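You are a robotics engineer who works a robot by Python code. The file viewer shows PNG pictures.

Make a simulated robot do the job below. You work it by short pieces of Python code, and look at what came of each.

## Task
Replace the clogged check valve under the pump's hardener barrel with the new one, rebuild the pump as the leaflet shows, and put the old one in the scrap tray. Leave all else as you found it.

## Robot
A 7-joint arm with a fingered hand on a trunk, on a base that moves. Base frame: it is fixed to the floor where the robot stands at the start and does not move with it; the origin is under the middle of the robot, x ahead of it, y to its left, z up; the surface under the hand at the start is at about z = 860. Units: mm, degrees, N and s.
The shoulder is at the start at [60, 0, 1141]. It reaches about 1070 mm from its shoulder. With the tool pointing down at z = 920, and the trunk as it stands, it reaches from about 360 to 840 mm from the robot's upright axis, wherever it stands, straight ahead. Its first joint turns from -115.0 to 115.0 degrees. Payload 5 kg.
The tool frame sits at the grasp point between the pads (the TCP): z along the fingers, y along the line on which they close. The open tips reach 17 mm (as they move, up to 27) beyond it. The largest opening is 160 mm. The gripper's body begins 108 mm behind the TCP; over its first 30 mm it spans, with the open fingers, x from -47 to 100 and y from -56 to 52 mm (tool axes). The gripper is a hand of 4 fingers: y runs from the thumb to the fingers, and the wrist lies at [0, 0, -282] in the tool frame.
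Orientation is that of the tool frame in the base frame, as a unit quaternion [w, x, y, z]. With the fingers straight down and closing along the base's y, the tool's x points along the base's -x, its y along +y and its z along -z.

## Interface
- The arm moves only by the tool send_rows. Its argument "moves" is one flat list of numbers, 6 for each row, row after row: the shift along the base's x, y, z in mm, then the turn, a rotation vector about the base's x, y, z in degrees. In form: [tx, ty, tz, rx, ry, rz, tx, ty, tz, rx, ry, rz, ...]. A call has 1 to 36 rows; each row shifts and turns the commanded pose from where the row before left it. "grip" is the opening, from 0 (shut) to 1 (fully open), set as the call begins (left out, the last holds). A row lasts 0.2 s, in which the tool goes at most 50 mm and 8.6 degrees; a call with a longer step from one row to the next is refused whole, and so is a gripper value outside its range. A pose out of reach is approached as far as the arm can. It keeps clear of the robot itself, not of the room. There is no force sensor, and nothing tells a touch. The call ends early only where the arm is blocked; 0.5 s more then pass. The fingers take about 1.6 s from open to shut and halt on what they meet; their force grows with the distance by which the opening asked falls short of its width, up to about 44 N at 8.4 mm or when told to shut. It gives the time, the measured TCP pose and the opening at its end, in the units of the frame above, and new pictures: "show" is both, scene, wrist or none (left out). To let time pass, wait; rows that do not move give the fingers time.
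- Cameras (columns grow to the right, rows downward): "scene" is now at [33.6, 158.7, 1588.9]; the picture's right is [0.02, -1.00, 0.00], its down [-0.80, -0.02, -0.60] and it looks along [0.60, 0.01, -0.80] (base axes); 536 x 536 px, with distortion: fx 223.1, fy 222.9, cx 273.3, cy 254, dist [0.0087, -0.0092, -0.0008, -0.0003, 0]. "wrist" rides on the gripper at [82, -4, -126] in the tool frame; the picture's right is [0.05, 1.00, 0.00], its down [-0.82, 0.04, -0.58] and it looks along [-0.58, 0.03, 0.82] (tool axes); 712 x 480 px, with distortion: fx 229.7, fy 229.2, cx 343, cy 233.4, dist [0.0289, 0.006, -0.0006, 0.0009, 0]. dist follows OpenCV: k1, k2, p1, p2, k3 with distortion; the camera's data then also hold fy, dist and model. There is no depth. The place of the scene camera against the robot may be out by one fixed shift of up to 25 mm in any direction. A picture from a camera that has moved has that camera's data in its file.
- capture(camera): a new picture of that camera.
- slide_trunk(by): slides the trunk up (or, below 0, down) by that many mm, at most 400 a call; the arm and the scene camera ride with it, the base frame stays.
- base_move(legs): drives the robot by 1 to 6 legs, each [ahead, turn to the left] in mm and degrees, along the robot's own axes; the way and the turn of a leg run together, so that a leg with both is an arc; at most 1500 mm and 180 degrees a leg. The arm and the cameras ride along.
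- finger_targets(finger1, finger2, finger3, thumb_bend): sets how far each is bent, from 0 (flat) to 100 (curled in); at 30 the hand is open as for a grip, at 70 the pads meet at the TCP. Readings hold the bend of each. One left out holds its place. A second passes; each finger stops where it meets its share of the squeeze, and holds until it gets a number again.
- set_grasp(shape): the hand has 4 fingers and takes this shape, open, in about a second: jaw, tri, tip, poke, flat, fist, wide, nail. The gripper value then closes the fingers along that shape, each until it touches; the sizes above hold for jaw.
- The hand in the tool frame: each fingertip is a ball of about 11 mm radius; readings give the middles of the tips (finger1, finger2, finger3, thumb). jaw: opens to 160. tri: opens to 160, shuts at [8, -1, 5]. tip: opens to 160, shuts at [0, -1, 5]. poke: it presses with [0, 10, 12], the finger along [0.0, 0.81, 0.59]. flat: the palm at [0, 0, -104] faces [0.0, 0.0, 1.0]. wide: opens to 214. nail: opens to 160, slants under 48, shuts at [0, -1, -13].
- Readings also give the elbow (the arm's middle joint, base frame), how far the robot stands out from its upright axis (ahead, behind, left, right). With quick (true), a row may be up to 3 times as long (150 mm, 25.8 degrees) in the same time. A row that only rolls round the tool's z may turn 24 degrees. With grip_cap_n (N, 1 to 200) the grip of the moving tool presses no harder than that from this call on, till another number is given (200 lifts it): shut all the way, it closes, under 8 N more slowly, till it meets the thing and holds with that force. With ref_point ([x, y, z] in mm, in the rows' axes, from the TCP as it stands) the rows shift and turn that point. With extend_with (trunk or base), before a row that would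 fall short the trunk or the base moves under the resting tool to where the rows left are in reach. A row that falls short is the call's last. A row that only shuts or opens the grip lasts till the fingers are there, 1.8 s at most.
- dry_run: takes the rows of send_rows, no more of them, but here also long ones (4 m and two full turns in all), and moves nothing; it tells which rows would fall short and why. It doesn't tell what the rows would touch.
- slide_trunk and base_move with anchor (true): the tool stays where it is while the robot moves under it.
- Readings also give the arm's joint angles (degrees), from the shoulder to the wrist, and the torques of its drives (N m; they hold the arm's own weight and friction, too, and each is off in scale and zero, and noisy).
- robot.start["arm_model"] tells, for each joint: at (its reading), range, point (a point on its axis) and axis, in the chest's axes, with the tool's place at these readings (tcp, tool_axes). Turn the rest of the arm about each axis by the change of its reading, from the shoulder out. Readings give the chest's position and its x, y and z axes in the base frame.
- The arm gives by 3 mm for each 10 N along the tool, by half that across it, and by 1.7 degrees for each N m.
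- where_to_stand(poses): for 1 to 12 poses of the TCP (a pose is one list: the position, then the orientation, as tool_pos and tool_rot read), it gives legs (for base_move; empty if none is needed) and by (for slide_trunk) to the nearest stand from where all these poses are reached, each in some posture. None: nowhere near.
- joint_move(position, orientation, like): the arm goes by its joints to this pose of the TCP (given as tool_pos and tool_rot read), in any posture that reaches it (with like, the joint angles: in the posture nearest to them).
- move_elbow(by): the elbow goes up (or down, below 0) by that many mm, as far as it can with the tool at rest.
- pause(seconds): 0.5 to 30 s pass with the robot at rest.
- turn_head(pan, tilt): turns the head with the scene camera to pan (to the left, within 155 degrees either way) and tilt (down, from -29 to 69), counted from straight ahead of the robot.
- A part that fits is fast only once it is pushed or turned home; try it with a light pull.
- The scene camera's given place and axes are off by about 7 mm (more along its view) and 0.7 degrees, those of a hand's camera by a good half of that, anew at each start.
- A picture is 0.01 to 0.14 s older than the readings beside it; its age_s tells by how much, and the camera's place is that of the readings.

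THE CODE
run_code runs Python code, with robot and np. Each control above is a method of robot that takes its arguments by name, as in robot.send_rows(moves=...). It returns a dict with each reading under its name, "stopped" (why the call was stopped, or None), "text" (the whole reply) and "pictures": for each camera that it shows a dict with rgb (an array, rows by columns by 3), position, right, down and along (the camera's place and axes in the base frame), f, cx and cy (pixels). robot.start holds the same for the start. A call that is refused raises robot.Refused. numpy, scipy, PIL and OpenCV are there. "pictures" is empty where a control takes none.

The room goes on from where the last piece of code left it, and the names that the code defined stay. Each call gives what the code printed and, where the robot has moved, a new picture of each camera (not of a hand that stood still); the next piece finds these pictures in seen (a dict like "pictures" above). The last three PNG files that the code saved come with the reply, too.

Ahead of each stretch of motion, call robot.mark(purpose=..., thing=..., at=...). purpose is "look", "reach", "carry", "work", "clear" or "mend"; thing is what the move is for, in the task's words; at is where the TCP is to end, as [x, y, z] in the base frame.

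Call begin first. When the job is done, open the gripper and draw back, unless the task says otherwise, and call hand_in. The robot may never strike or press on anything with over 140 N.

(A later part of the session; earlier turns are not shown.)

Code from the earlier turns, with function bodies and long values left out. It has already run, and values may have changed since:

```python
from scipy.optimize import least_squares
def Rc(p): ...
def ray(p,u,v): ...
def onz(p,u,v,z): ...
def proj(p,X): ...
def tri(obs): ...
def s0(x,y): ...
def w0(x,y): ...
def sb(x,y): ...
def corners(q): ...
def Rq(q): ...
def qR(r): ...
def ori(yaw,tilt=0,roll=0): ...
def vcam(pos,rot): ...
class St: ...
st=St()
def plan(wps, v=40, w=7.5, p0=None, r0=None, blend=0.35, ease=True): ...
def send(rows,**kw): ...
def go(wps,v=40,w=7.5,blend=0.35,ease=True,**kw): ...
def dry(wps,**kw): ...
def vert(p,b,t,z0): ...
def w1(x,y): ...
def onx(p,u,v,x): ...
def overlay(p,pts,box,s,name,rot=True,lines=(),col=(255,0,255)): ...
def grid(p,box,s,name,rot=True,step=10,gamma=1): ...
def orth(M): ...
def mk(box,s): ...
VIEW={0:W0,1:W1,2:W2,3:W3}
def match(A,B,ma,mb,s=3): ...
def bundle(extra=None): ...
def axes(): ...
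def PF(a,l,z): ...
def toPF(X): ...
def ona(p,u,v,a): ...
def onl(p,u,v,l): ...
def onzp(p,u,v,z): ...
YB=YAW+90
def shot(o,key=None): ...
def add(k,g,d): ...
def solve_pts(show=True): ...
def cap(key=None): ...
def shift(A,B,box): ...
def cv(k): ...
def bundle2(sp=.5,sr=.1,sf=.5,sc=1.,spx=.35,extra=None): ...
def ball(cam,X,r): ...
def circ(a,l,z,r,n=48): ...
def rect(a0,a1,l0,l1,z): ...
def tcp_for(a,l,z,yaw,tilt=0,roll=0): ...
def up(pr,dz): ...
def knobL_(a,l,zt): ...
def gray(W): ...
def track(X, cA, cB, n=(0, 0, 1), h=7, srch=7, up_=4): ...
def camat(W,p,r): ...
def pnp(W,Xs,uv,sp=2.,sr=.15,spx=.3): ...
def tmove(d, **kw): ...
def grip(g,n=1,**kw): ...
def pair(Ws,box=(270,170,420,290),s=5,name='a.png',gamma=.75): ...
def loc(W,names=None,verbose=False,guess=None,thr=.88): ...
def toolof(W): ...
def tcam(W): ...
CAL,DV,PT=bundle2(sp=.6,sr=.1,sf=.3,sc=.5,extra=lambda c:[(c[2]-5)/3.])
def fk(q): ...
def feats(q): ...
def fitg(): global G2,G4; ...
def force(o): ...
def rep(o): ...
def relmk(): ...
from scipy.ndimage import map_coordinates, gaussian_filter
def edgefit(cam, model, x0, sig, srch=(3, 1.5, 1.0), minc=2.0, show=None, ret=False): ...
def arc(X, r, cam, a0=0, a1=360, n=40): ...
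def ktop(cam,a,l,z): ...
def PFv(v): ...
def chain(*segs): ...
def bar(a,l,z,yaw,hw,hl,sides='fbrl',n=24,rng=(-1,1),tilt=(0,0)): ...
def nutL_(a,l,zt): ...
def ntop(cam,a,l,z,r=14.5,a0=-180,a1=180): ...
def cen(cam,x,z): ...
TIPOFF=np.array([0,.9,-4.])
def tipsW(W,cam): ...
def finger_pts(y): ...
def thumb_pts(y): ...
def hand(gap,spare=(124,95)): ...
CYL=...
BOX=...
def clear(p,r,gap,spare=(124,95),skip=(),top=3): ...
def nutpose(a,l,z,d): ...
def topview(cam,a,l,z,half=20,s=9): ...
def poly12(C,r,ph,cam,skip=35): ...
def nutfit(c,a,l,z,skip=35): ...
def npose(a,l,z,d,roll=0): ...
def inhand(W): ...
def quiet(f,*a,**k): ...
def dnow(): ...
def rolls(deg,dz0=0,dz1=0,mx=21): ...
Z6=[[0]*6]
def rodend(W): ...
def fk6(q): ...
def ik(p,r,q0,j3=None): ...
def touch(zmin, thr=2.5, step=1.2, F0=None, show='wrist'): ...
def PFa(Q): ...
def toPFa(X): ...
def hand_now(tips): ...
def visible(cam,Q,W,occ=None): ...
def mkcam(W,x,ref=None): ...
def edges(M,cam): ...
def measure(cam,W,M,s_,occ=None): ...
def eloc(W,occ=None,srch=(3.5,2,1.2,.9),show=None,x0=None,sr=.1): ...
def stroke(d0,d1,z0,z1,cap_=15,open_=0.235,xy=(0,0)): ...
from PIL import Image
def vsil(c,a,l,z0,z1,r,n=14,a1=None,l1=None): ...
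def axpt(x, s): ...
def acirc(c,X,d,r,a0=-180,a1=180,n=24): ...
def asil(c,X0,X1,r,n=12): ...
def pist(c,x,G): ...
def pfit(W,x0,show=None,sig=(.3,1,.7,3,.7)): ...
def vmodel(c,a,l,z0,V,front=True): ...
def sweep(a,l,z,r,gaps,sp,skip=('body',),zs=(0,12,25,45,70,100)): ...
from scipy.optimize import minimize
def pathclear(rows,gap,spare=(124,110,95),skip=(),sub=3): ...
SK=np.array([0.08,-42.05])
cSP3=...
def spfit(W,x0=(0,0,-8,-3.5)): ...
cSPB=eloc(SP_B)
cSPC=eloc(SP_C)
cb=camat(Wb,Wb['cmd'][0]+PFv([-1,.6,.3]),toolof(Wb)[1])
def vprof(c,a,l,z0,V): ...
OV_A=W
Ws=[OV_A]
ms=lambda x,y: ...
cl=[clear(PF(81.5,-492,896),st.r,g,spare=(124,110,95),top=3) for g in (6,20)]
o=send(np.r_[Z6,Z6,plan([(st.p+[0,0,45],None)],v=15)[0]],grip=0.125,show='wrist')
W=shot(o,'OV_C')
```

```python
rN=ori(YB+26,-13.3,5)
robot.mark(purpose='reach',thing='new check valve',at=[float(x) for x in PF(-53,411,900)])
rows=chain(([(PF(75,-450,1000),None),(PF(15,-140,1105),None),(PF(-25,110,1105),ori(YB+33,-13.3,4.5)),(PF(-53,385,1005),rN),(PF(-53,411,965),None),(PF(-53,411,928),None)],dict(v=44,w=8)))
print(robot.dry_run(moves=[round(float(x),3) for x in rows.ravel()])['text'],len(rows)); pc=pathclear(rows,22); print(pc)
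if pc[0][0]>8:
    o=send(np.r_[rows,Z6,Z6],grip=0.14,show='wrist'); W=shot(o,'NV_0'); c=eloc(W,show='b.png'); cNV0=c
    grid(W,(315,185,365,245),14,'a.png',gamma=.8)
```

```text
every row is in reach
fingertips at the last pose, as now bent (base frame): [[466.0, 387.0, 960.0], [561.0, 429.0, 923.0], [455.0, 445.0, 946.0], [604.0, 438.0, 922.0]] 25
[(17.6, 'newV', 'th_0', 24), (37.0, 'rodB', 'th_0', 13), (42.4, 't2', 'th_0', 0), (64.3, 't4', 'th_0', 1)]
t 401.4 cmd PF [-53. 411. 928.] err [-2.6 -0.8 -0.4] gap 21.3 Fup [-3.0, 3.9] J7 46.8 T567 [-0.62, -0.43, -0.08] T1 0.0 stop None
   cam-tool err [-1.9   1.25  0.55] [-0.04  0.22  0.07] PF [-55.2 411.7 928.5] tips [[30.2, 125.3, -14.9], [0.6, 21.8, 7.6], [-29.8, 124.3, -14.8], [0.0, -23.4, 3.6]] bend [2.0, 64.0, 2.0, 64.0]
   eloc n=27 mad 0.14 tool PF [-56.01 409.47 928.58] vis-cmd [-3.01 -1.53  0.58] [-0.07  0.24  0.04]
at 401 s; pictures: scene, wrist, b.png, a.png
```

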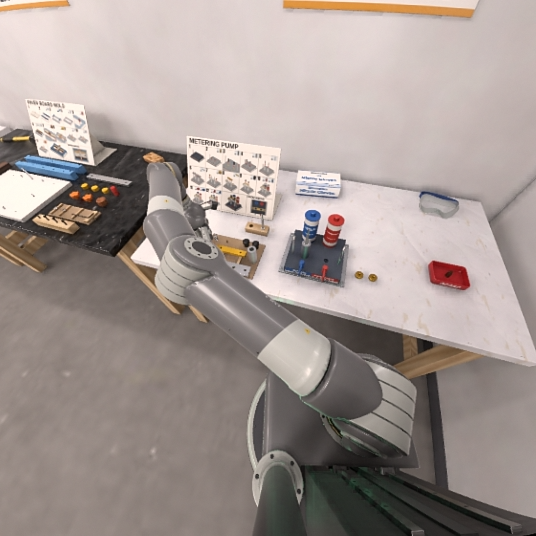

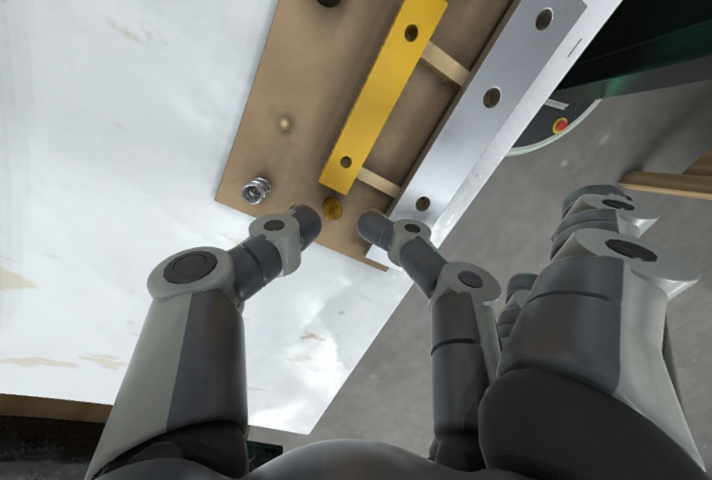

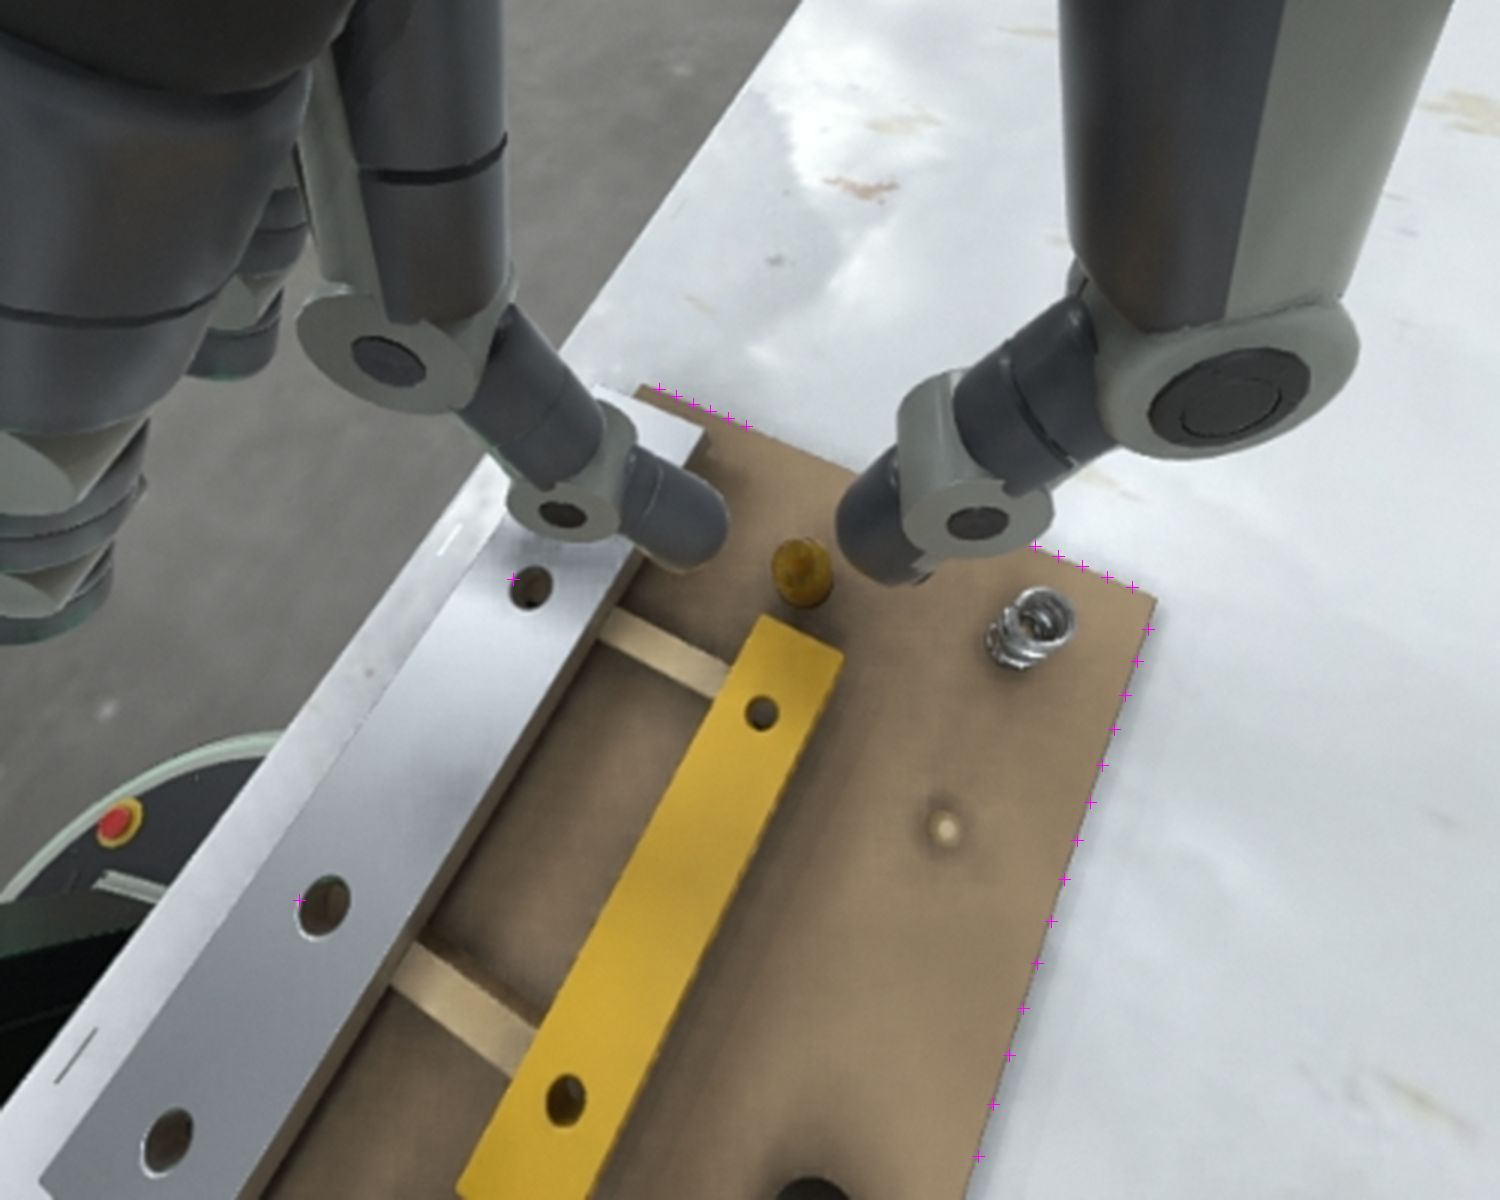

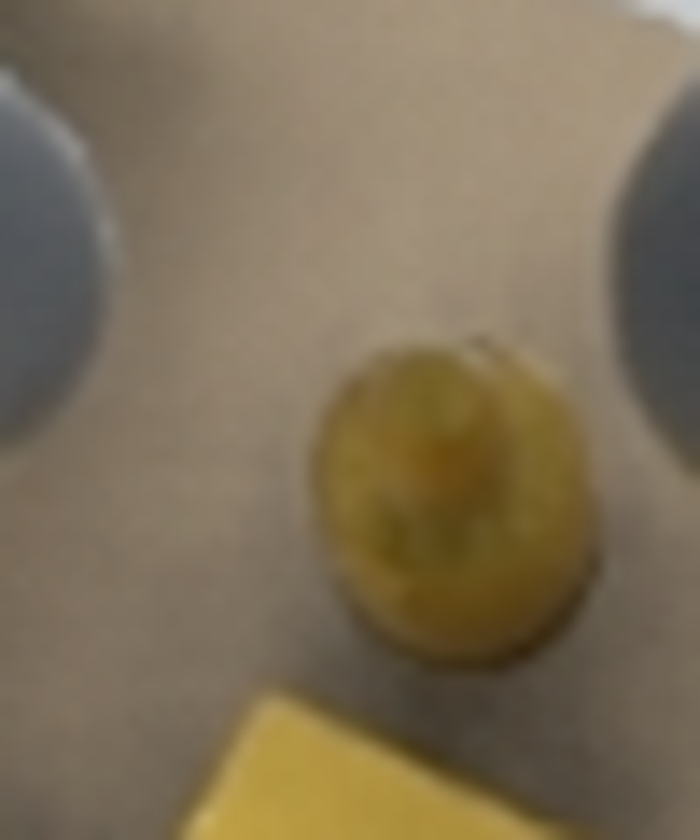

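```python
def multifit(cams,model,x0,sig,srch=(2,1.2,.8),minc=6):
    x0=np.array(x0,float); x=x0.copy(); sig=np.array(sig,float)
    imgs=[[gaussian_filter(c['rgb'][...,i].astype(float),.5) for i in range(3)] for c in cams]
    for s_ in srch:
        T=[]
        for c,img in zip(cams,imgs):
            Q=[proj(c,L) for L in model(c,x)]; N=[]
            for q in Q: t=np.gradient(q,axis=0); t/=np.linalg.norm(t,axis=1)[:,None]; N.append(np.c_[-t[:,1],t[:,0]])
            q=np.concatenate(Q);n=np.concatenate(N); d=np.arange(-s_-.5,s_+.51,.1); pts=q[:,None]+d[None,:,None]*n[:,None]
            v=np.stack([map_coordinates(im,[pts[...,1],pts[...,0]],order=3,mode='nearest') for im in img],-1)
            g=np.linalg.norm(v[:,10:]-v[:,:-10],axis=-1); dd=d[5:-5]; i=g.argmax(1); ok=(g.max(1)>minc)&(i>0)&(i<len(dd)-1)
            T.append((q+dd[i][:,None]*n,n,ok))
        f=lambda x:np.r_[np.concatenate([(((np.concatenate([proj(c,L) for L in model(c,x)])-t)*n).sum(1)[ok])/.25 for c,(t,n,ok) in zip(cams,T)]),(x-x0)/sig]
        s=least_squares(f,x,loss='cauchy',x_scale=np.minimum(sig,1)); x=s.x
    print('multifit',x.round(2),'mad %.2f'%(np.median(np.abs(s.fun[:-len(x)]))*.25)); return x
UP=np.array([0,0,1.])
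def vm(c,x):
    P=lambda h:PF(x[0],x[1],868.1+h)
    return [acirc(c,P(x[2]),UP,x[3],75,125,8),acirc(c,P(x[2]),UP,x[3],235,285,8),acirc(c,P(x[2]+.5),UP,x[3]-.6,-70,70,14),acirc(c,P(x[4]),UP,2.3,-180,180,16),acirc(c,P(x[5]),UP,x[6],-75,30,12)]
cams=[cNV0,cSP3,cSPB,cSPC,cb]
xv=multifit(cams,vm,[-54.9,410.5,23,7.8,35.5,5,8.1],[2,2,2,.3,2,3,.2])
ims=[]
for cc in cams[:3]+[cb]:
    q=proj(cc,PF(-54.5,410.2,886))[0]; box=(int(q[0])-18,int(q[1])-25,int(q[0])+18,int(q[1])+25)
    overlay(cc,[],box,10.4,'a.png',lines=vm(cc,xv)); ims.append(np.array(Image.open('a.png')))
Image.fromarray(np.concatenate(ims,1)).save('a.png')
xv0=multifit([cNV0],lambda c,y:vm(c,np.r_[y,xv[2:]]),xv[:2],[2,2])
```

```text
multifit [-55.28 411.23  22.55   7.85  34.95   7.09   8.75] mad 0.22
multifit [-55.14 411.19] mad 0.19
at 401 s; pictures: a.png
```

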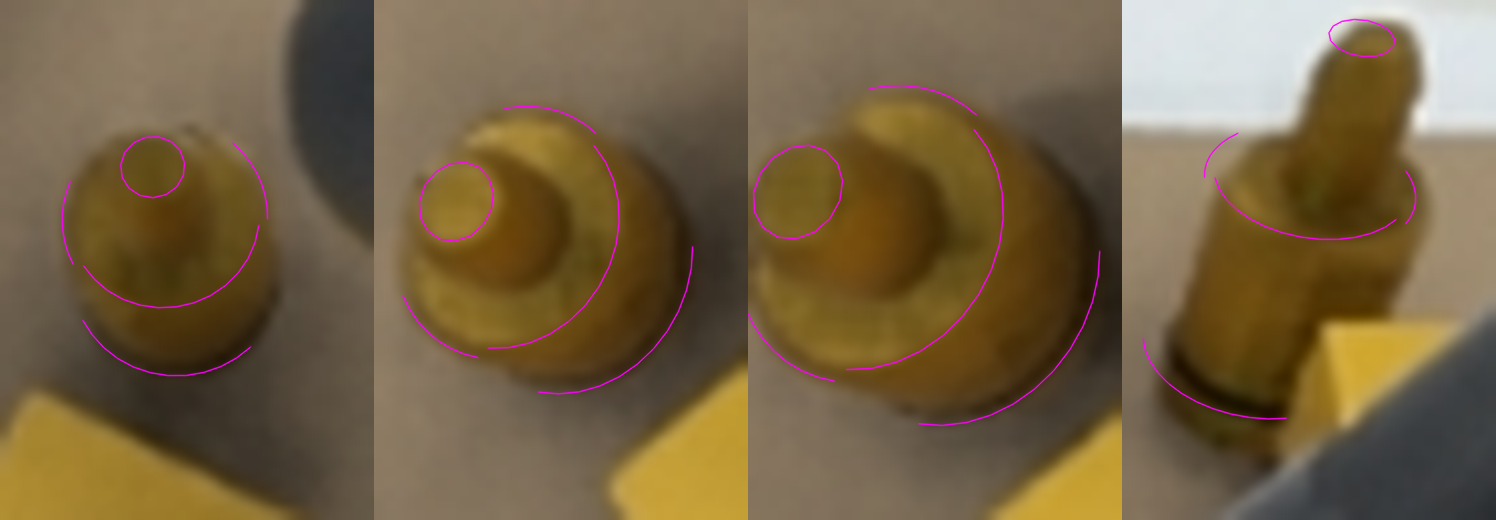

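```python
rows=plan([(PF(-52.3,412.6,918),None),(PF(-52.3,412.6,899.8),None)],v=6)[0]
o=send(np.r_[rows,Z6],show='wrist'); W=shot(o,'NV_1'); c=eloc(W); cNV1=c
y=multifit([c],lambda c,y:vm(c,np.r_[y,xv[2:]])[:4],xv0,[2,2])
d=c['tr'].inv().apply(PF(y[0],y[1],toPF(c['tp'])[2])-c['tp']); print('valve axis in tool',d.round(2))
overlay(c,[],(295,190,385,250),14,'a.png',lines=vm(c,np.r_[y,xv[2:]])+tipsW(W,c))
```

```text
t 402.8 cmd PF [-52.3 412.6 899.8] err [-3.   0.8 -0.7] gap 21.3 Fup [-3.3, 3.5] J7 45.6 T567 [-0.62, -0.45, -0.08] T1 0.37 stop None
   cam-tool err [-2.9   0.11  0.74] [-0.12  0.13 -0.  ] PF [-55.1 412.  900.5] tips [[30.2, 125.3, -14.9], [0.6, 21.8, 7.6], [-29.8, 124.3, -14.8], [0.0, -23.4, 3.6]] bend [2.0, 64.0, 2.0, 64.0]
   eloc n=30 mad 0.06 tool PF [-54.76 412.05 898.29] vis-cmd [-2.46 -0.55 -1.51] [-0.13  0.14 -0.02]
multifit [-54.37 411.84] mad 0.19
valve axis in tool [ 0.35 -0.27  0.06]
at 403 s; pictures: scene, wrist, a.png
```

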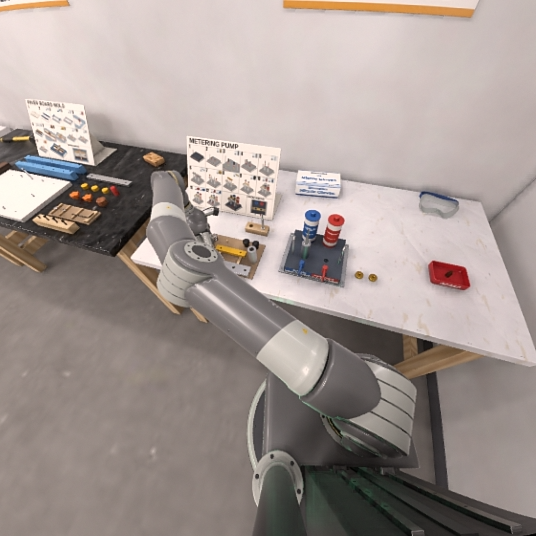

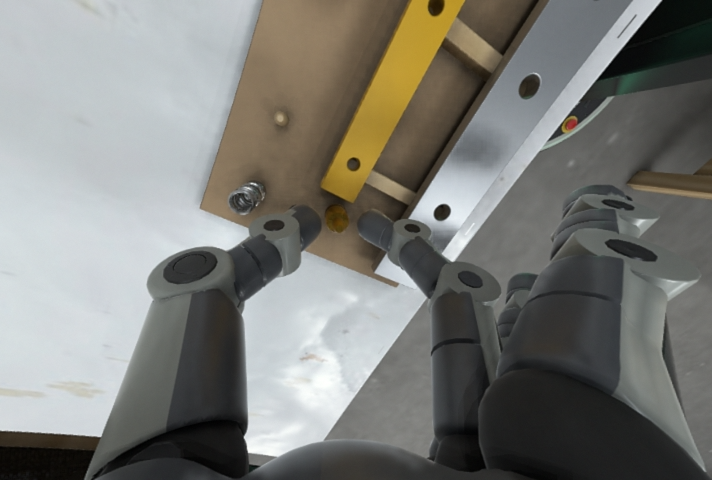

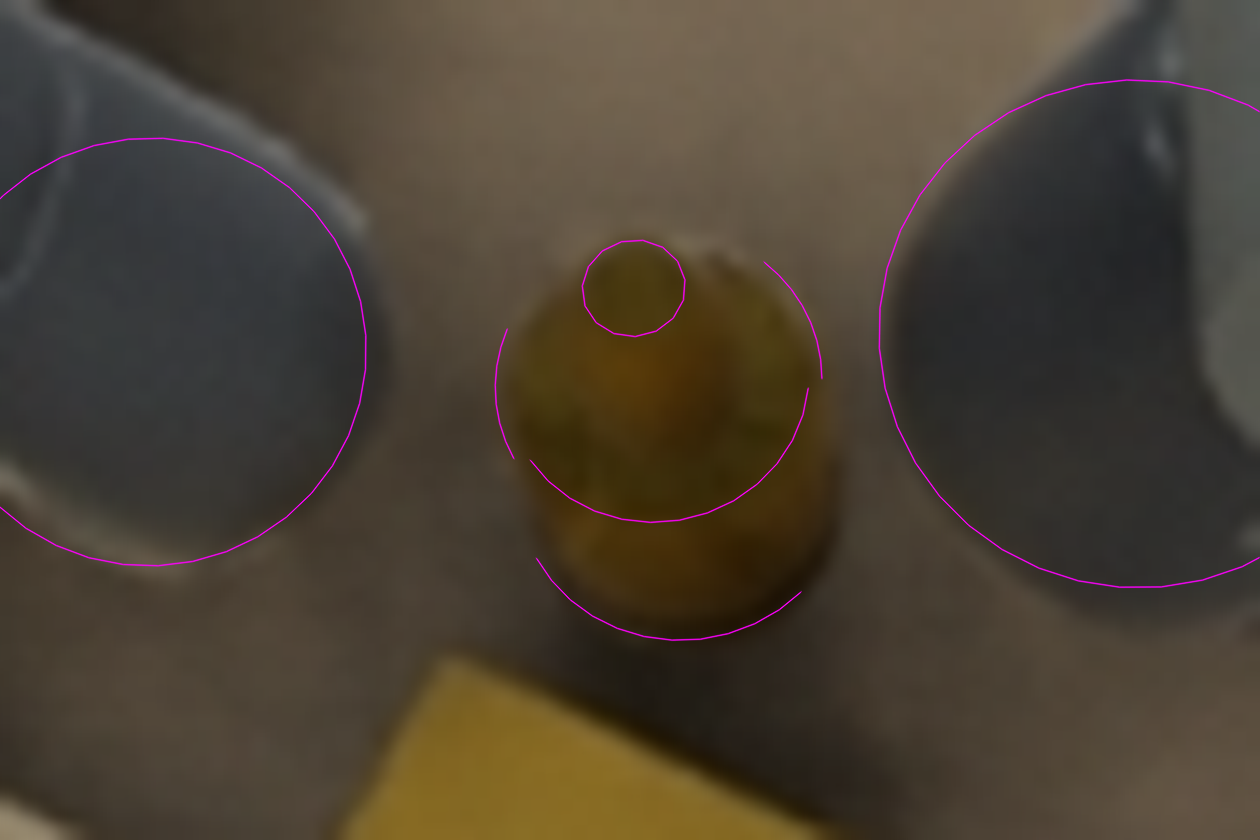

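```python
tc=tcam(VIEW['NV_1']); print(CAL)
for X in ([0,0,0],[0,0,2],[0,0,5],[1,0,0],[0,0,-4]): print(X,proj(tc,X).round(2))
Wo=VIEW['OV_5']; tco=tcam(Wo)
def gapline(W,rows=range(214,236)):
    g=W['rgb'].astype(float).mean(2); return [(r,round(g[r,336:344].min())) for r in rows]
print(gapline(Wo))
up_t=Wo['cmd'][1].inv().apply([0,0,1]); 
L=[acirc(tco,np.array([0,-.3,0])+up_t*h,up_t,r_) for h,r_ in ((3.5,2.3),(-8.7,7.5),(-26,8.1))]
overlay(tco,[],(310,190,370,250),16,'a.png',lines=L+[ball(tco,t+TIPOFF,r_) for t,r_ in zip(Wo['tips'][[1,3]],(10,11.5))])
pair([VIEW['OV_3'],OV_A,Ws[1],Ws[2],VIEW['OV_4']],box=(325,195,355,245),s=10,gamma=.55,name='b.png')
```

```text
[-0.19  1.08  3.46 -0.56 -0.05 -0.18 -0.06 -0.15 -0.23]
[0, 0, 0] [[338.94 226.8 ]]
[0, 0, 2] [[338.96 225.1 ]]
[0, 0, 5] [[338.99 222.6 ]]
[1, 0, 0] [[339.01 225.5 ]]
[0, 0, -4] [[338.9  230.34]]
[(214, 21), (215, 6), (216, 0), (217, 0), (218, 0), (219, 3), (220, 14), (221, 13), (222, 11), (223, 13), (224, 13), (225, 12), (226, 11), (227, 12), (228, 21), (229, 39), (230, 45), (231, 48), (232, 55), (233, 60), (234, 61), (235, 61)]
at 403 s; pictures: a.png, b.png
```

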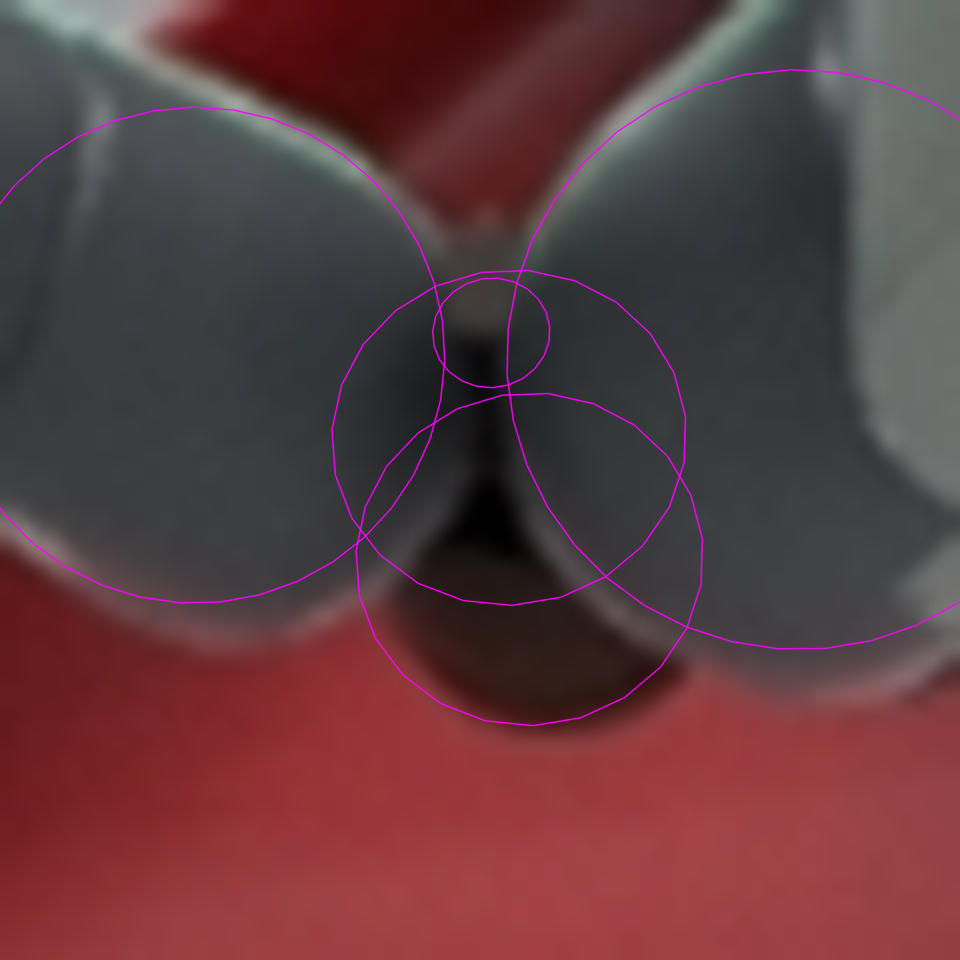

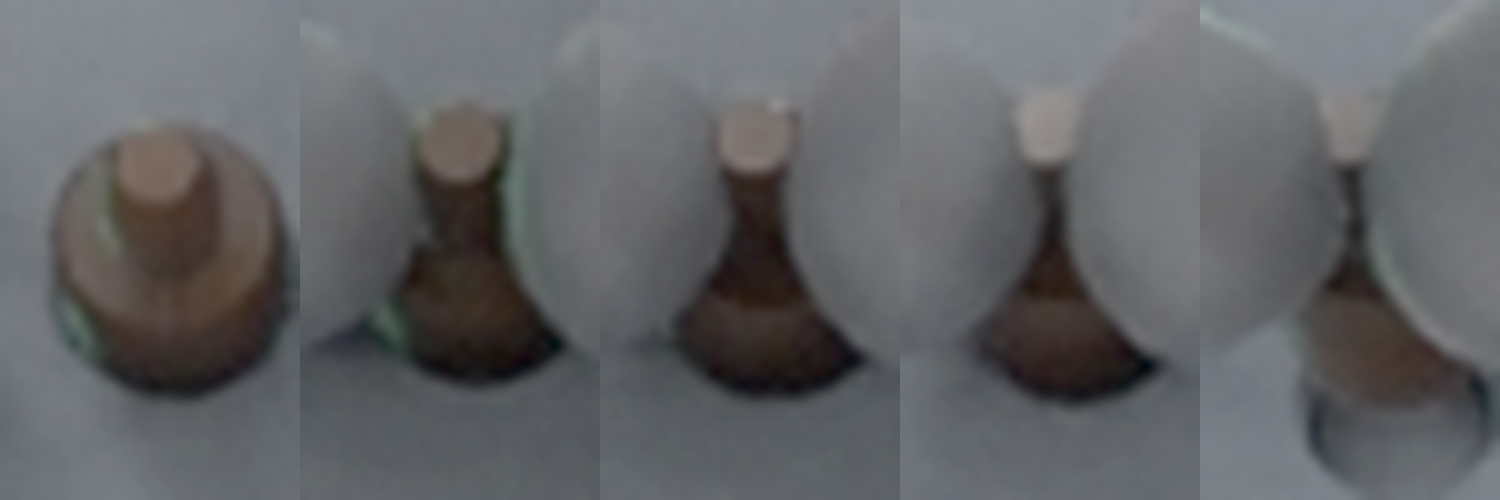

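```python
rows=np.array(Z6*3,float); v=st.r.apply([-0.5,0,0]); v[2]=0.8; rows[0,:3]=v
o=send(rows,grip=0,grip_cap_n=10); o=send(Z6*2,show='wrist'); W=shot(o,'NV_A'); NV_A=W; NV=(st.p.copy(),st.r)
pair([VIEW['NV_1'],W],box=(315,195,365,245),s=14,gamma=.6)
```

```text
t 404.7 cmd PF [-52.5 413.  900.6] err [-2.7  0.2 -0.6] gap 3.8 Fup [-1.5, 3.0] J7 45.6 T567 [-0.53, -0.48, -0.06] T1 0.3 stop None
t 405.3 cmd PF [-52.5 413.  900.6] err [-2.8  0.3 -0.6] gap 3.8 Fup [-2.1, 2.6] J7 45.7 T567 [-0.58, -0.48, 0.01] T1 0.38 stop None
   cam-tool err [-2.28 -0.64 -0.77] [-0.02  0.15  0.04] PF [-54.6 411.8 899.8] tips [[30.5, 98.5, 2.5], [0.7, 11.0, 6.3], [-29.4, 96.1, 3.9], [0.6, -14.7, 3.6]] bend [23.0, 70.0, 26.0, 68.0]
at 405 s; pictures: scene, wrist, a.png
```

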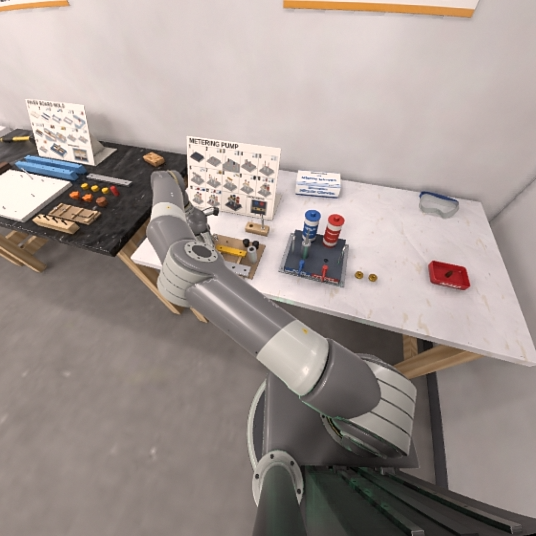

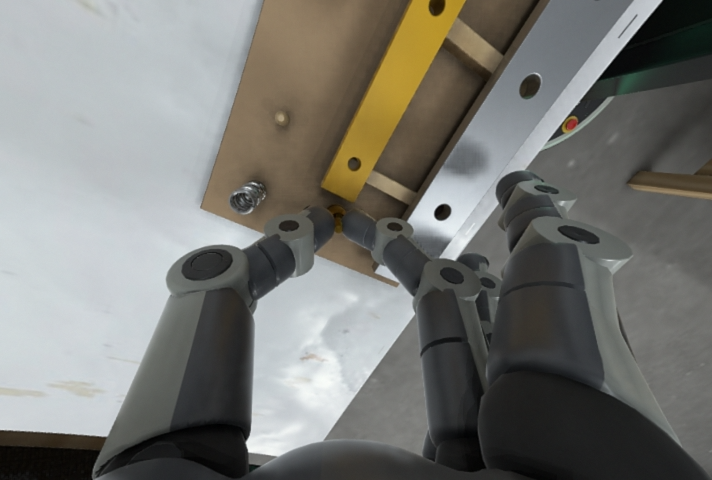

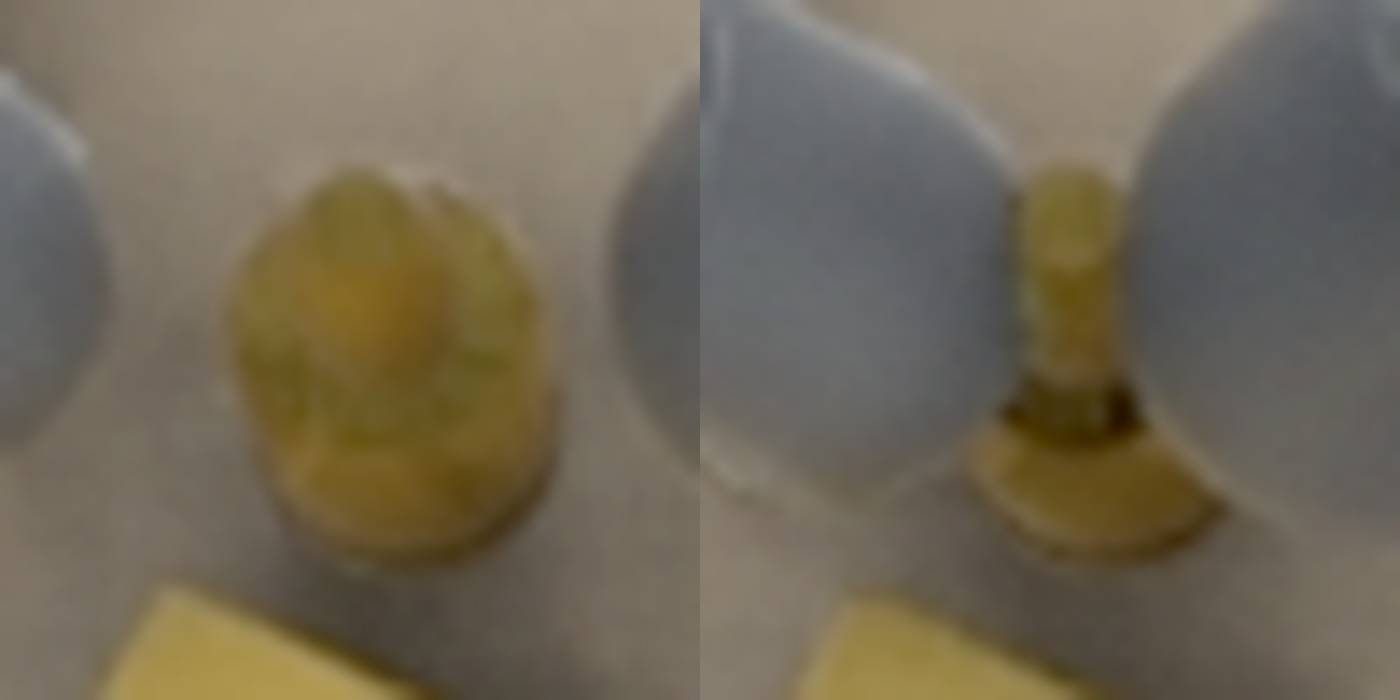

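```python
robot.mark(purpose='carry',thing='new check valve',at=[float(x) for x in PF(2.5,-40,924)])
p0=st.p.copy()
rows=chain(([(p0+[0,0,8],None)],dict(v=4,ease=False)),([(p0+[0,0,45],None)],dict(v=10,ease=False)))
o=send(np.r_[rows,Z6],show='wrist'); W=shot(o,'NV_2')
pair([NV_A,W],box=(315,195,365,245),s=14,gamma=.6)
```

```text
t 407.0 cmd PF [-52.5 413.  945.6] err [-3.8 -0.6 -0.8] gap 3.7 Fup [-1.9, 1.2] J7 48.3 T567 [-0.61, -0.68, 0.05] T1 0.53 stop None
   cam-tool err [-1.31 -0.84 -0.09] [-0.09  0.23  0.07] PF [-53.6 411.9 945.5] tips [[29.6, 97.7, 4.3], [0.7, 11.0, 6.3], [-30.1, 94.9, 3.6], [0.6, -14.7, 3.6]] bend [24.0, 70.0, 26.0, 68.0]
at 407 s; pictures: scene, wrist, a.png
```

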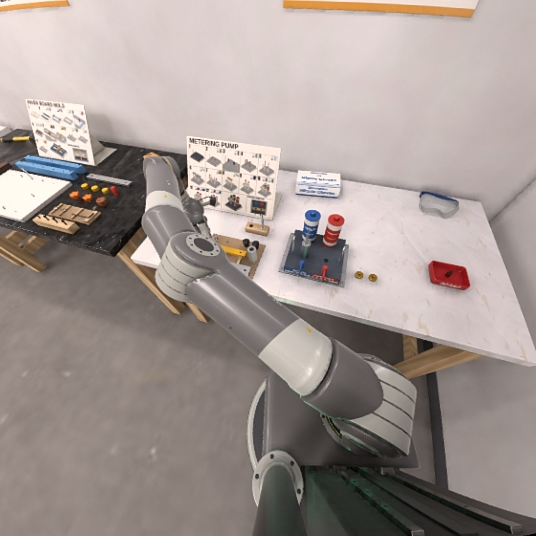

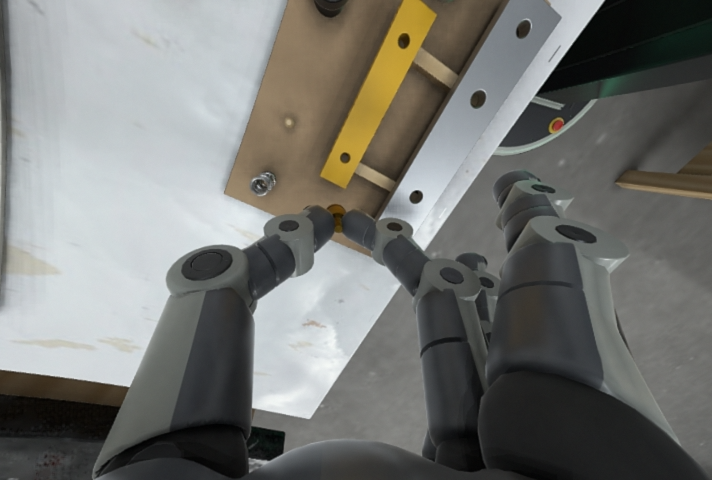

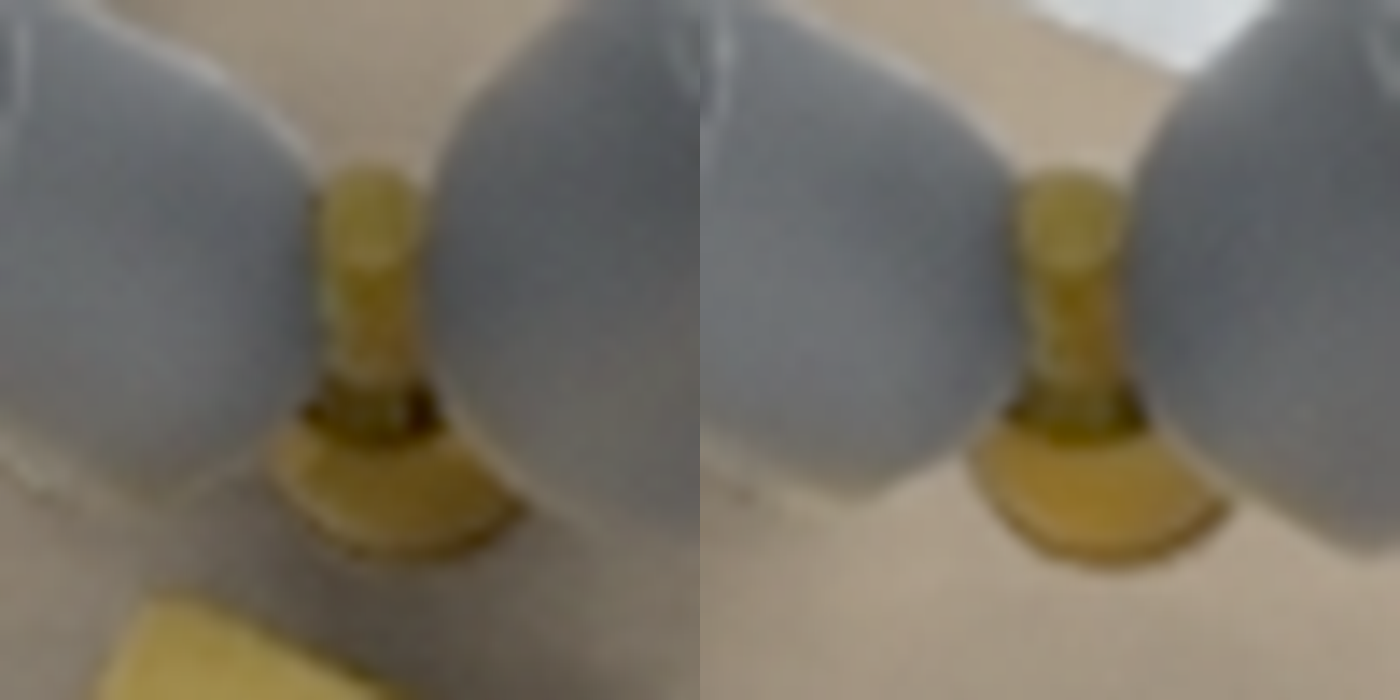

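```python
CYL.pop('newV')
rV2=ori(YB+47.3,-13.3,5)
rows=chain(([(PF(-50,385,1000),None),(PF(-20,110,1108),ori(YB+38,-13.3,5)),(PF(2.7,-39.8,1105),rV2),(PF(2.7,-39.8,1030),None),(PF(2.7,-39.8,990),None)],dict(v=30,w=8)),([(PF(2.7,-39.8,946),None)],dict(v=12)))
pc=pathclear(rows,6); print(pc,len(rows))
if pc[0][0]>5:
    o=send(np.r_[rows,Z6,Z6],show='wrist'); W=shot(o,'NV_3'); c=eloc(W); cNV3=c
    xs=edgefit(c,lambda x:[arc(PF(x[0],x[1],902),x[2],c,-80,80,30)],[0.1,-42.1,8.7],[2,2,.2],srch=(2.5,1.2,.8))
    pair([VIEW['NV_2'],W],box=(315,190,365,245),s=14,gamma=.6)
```

```text
[(5.2, 'rodB', 'body', 26), (17.1, 'lidB', 'th_1', 22), (18.7, 'tieR', 'f2_0', 21), (46.5, 'pegA', 'th_0', 0)] 27
t 412.9 cmd PF [  2.7 -39.8 946. ] err [-2.7 -0.8 -0.3] gap 3.7 Fup [-12.9, 1.6] J7 -44.6 T567 [-0.62, 0.21, -0.09] T1 0.13 stop None
   cam-tool err [-3.44 -0.16  0.07] [-0.13  0.23 -0.04] PF [ -0.6 -40.8 946.1] tips [[29.6, 97.7, 4.3], [0.7, 11.0, 6.3], [-30.1, 94.9, 3.6], [0.6, -14.7, 3.6]] bend [24.0, 70.0, 26.0, 68.0]
   eloc n=51 mad 0.11 tool PF [  1.34 -41.06 945.8 ] vis-cmd [-1.36 -1.26 -0.2 ] [-0.18  0.47  0.16]
   edgefit [  0.7  -40.18   8.66] n 25 / 30 mad 0.13
at 413 s; pictures: scene, wrist, a.png
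```

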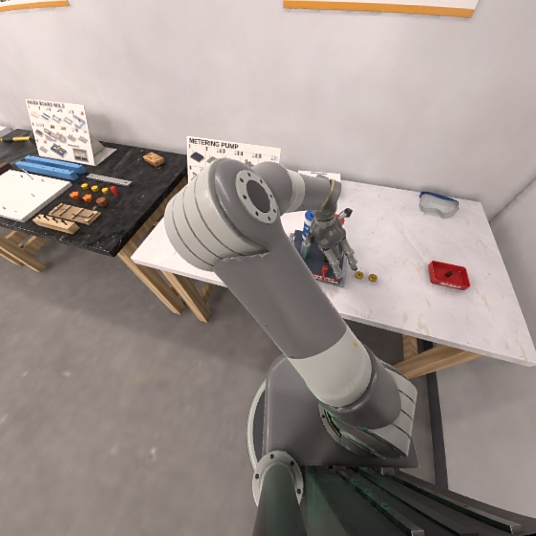

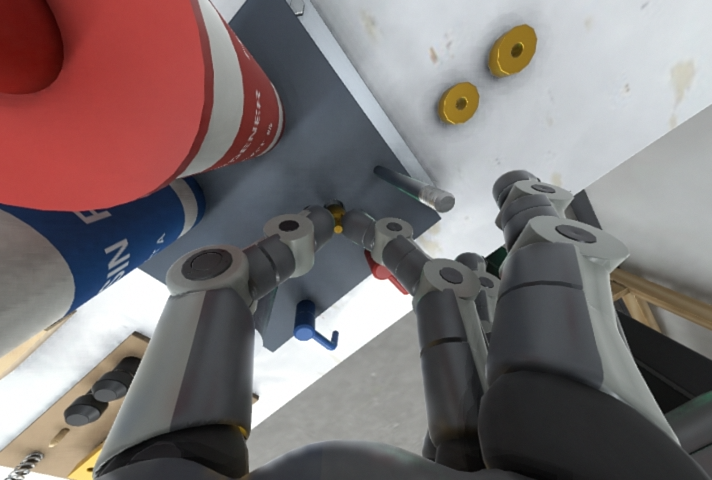

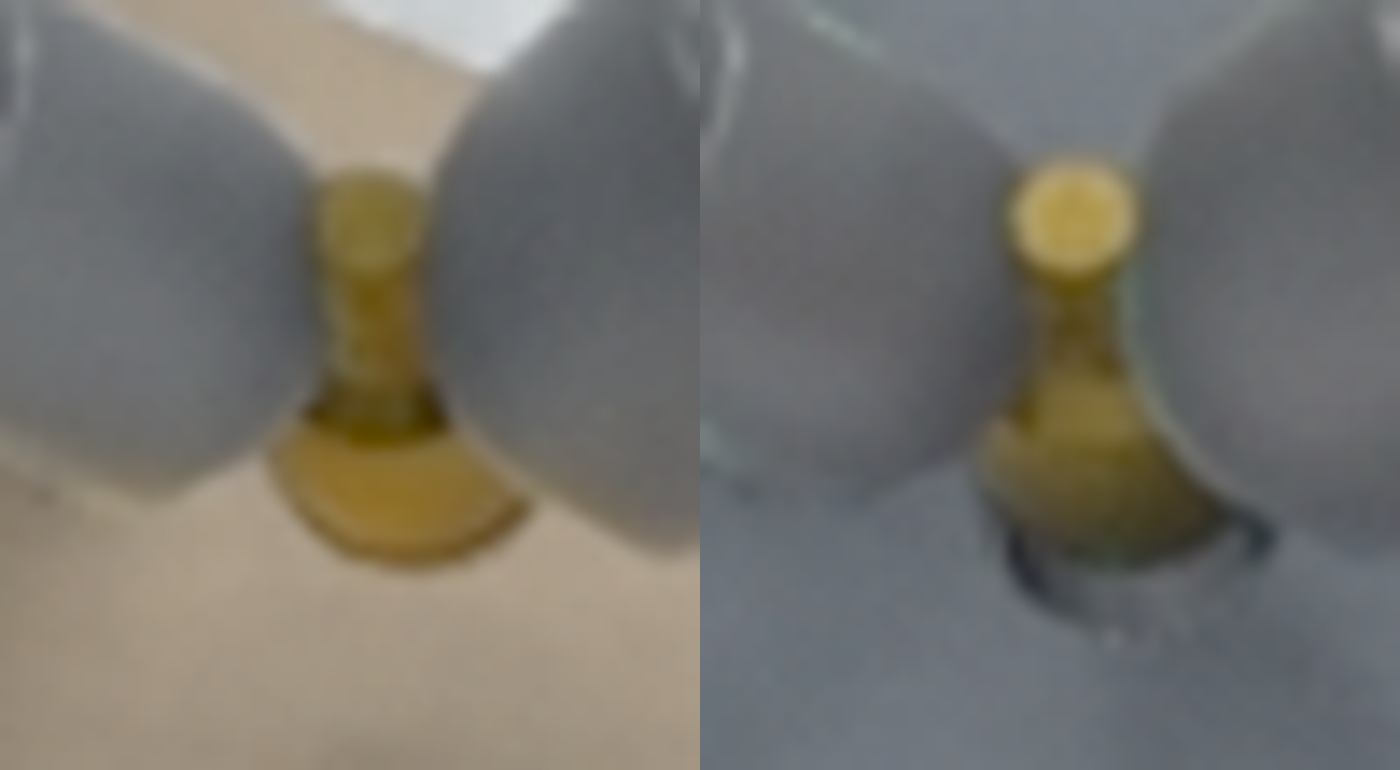

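```python
W=VIEW['NV_3']
c=eloc(W,srch=(6,4,2.5,1.5,1,.9),show='b.png'); cNV3=c
ntop(c,-10.1,-174,878.8,14.65); ntop(c,-7.6,-223.05,878.8,14.65)
xs=edgefit(c,lambda x:[arc(PF(x[0],x[1],902),x[2],c,-80,80,30)],[0.1,-42.1,8.7],[2,2,.2],srch=(2.5,1.2,.8))
Wg=dict(c,rgb=(255*(c['rgb']/255.)**.55).astype(np.uint8))
overlay(Wg,[],(315,190,360,240),20,'a.png',lines=[circ(SK[0],SK[1],902,8.7),circ(xs[0],xs[1],902,xs[2])])
print(st.last['joint angles'])
```

```text
eloc n=90 mad 0.07 tool PF [  0.4  -42.91 945.32] vis-cmd [-2.3  -3.11 -0.68] [-0.24  0.22  0.06]
   edgefit [ -10.12 -173.96   14.65] n 44 / 48 mad 0.15
   edgefit [  -7.55 -223.06   14.67] n 45 / 48 mad 0.20
   edgefit [  0.05 -42.09   8.65] n 25 / 30 mad 0.14
[-63.3, 42.1, -70.8, 120.1, -129.5, -53.7, -44.6]
at 413 s; pictures: b.png, a.png
```

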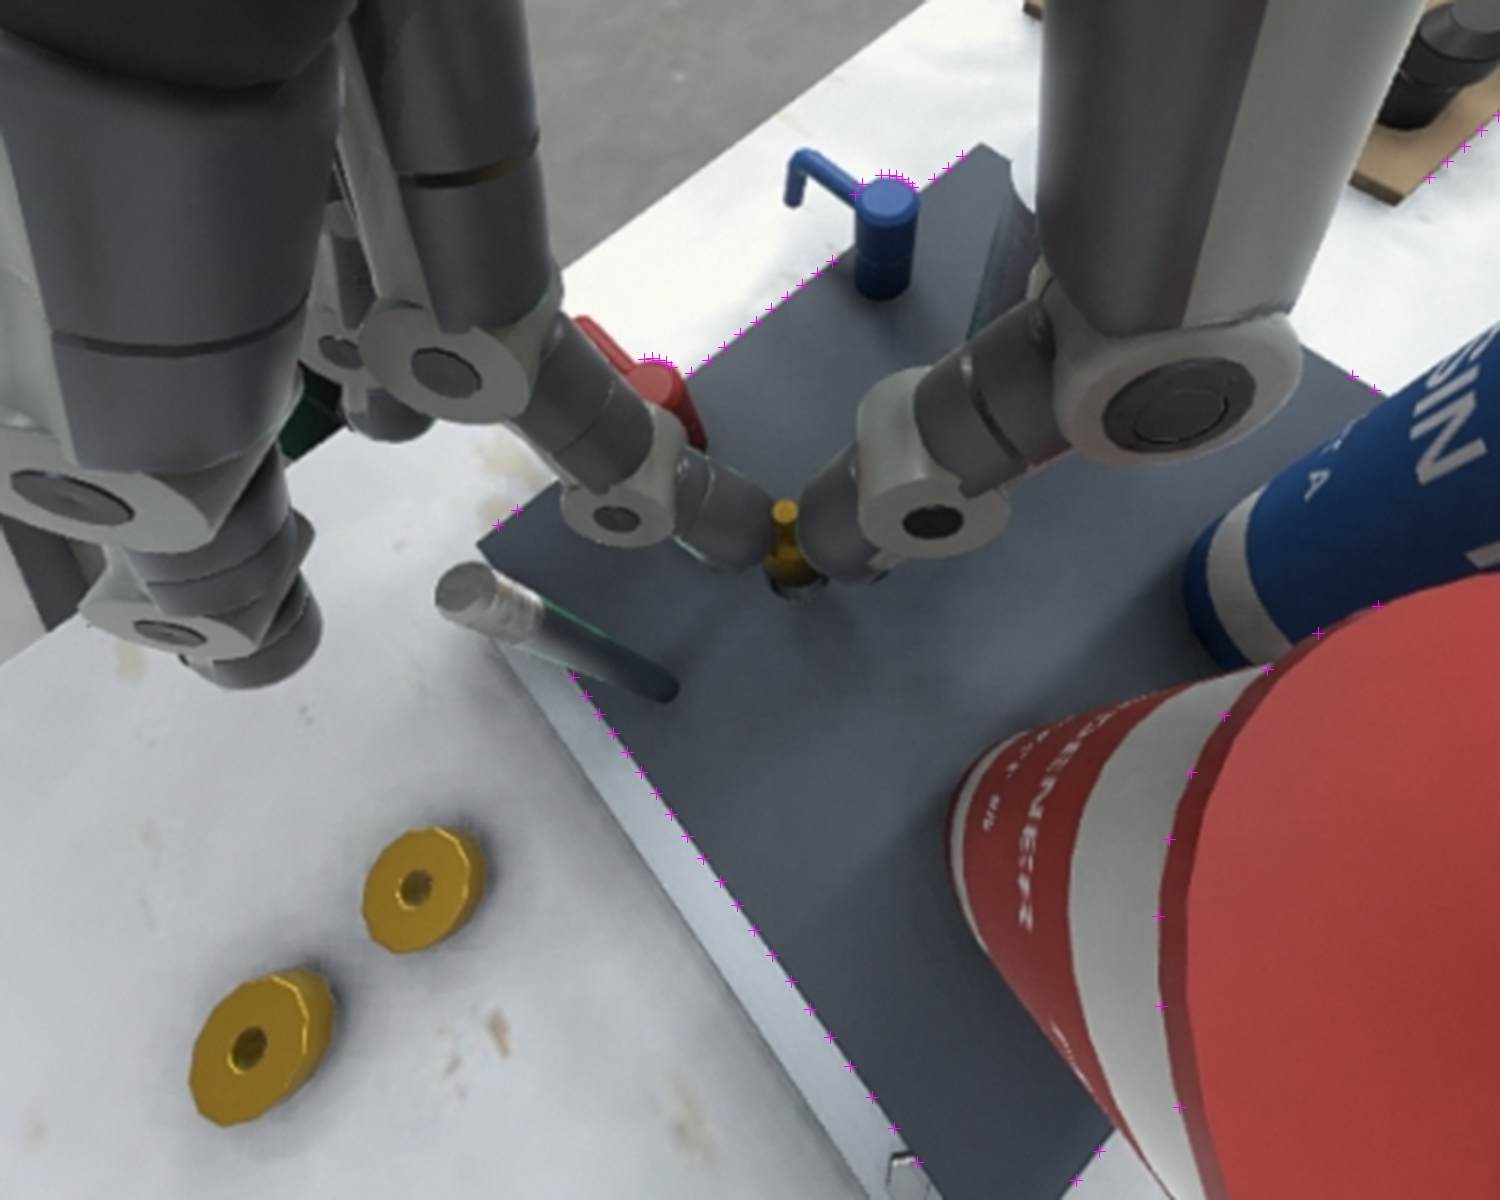

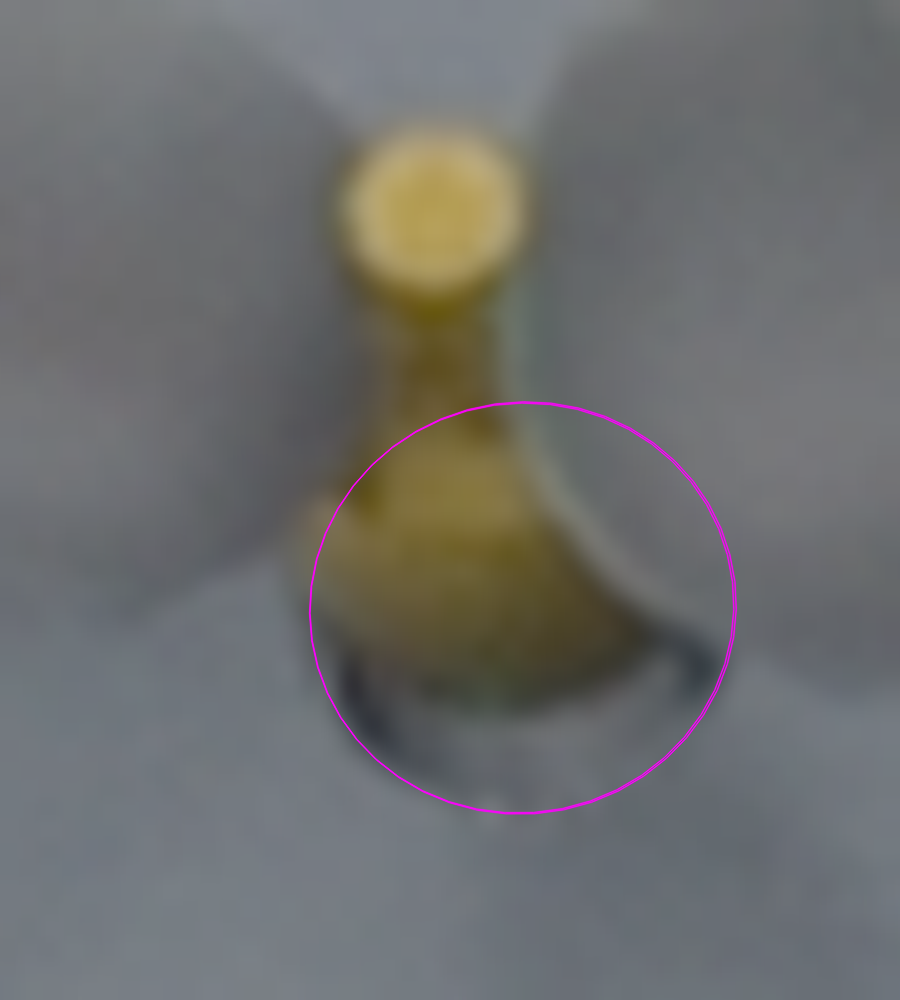

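```python
_el=eloc
def eloc(W,**k):
    k.setdefault('srch',(6,4,2.5,1.5,1,.9)); return _el(W,**k)
p0=st.p.copy()
rows=plan([(p0+PFv([-1.4,.9,-5]),None),(p0+PFv([-1.4,.9,-9.5]),None)],v=3.5)[0]
o=send(np.r_[rows,Z6],show='wrist'); W=shot(o,'NV_4'); c=eloc(W)
Wg=dict(c,rgb=(255*(c['rgb']/255.)**.55).astype(np.uint8))
overlay(Wg,[],(315,190,360,240),20,'a.png',lines=[circ(SK[0],SK[1],902,8.7)])
```

```text
t 414.0 cmd PF [  1.3 -38.9 936.5] err [-2.1 -1.1 -0.3] gap 3.7 Fup [-11.8, 2.0] J7 -45.3 T567 [-0.68, 0.19, 0.03] T1 -0.03 stop None
   cam-tool err [-3.26 -0.82 -1.49] [-0.16  0.32  0.04] PF [ -1.6 -40.5 935. ] tips [[29.6, 97.7, 4.3], [0.7, 11.0, 6.3], [-30.1, 94.9, 3.6], [0.6, -14.7, 3.6]] bend [24.0, 70.0, 26.0, 68.0]
   eloc n=85 mad 0.07 tool PF [ -0.15 -41.46 936.1 ] vis-cmd [-1.45 -2.56 -0.4 ] [-0.22  0.28  0.06]
at 414 s; pictures: scene, wrist, a.png
```

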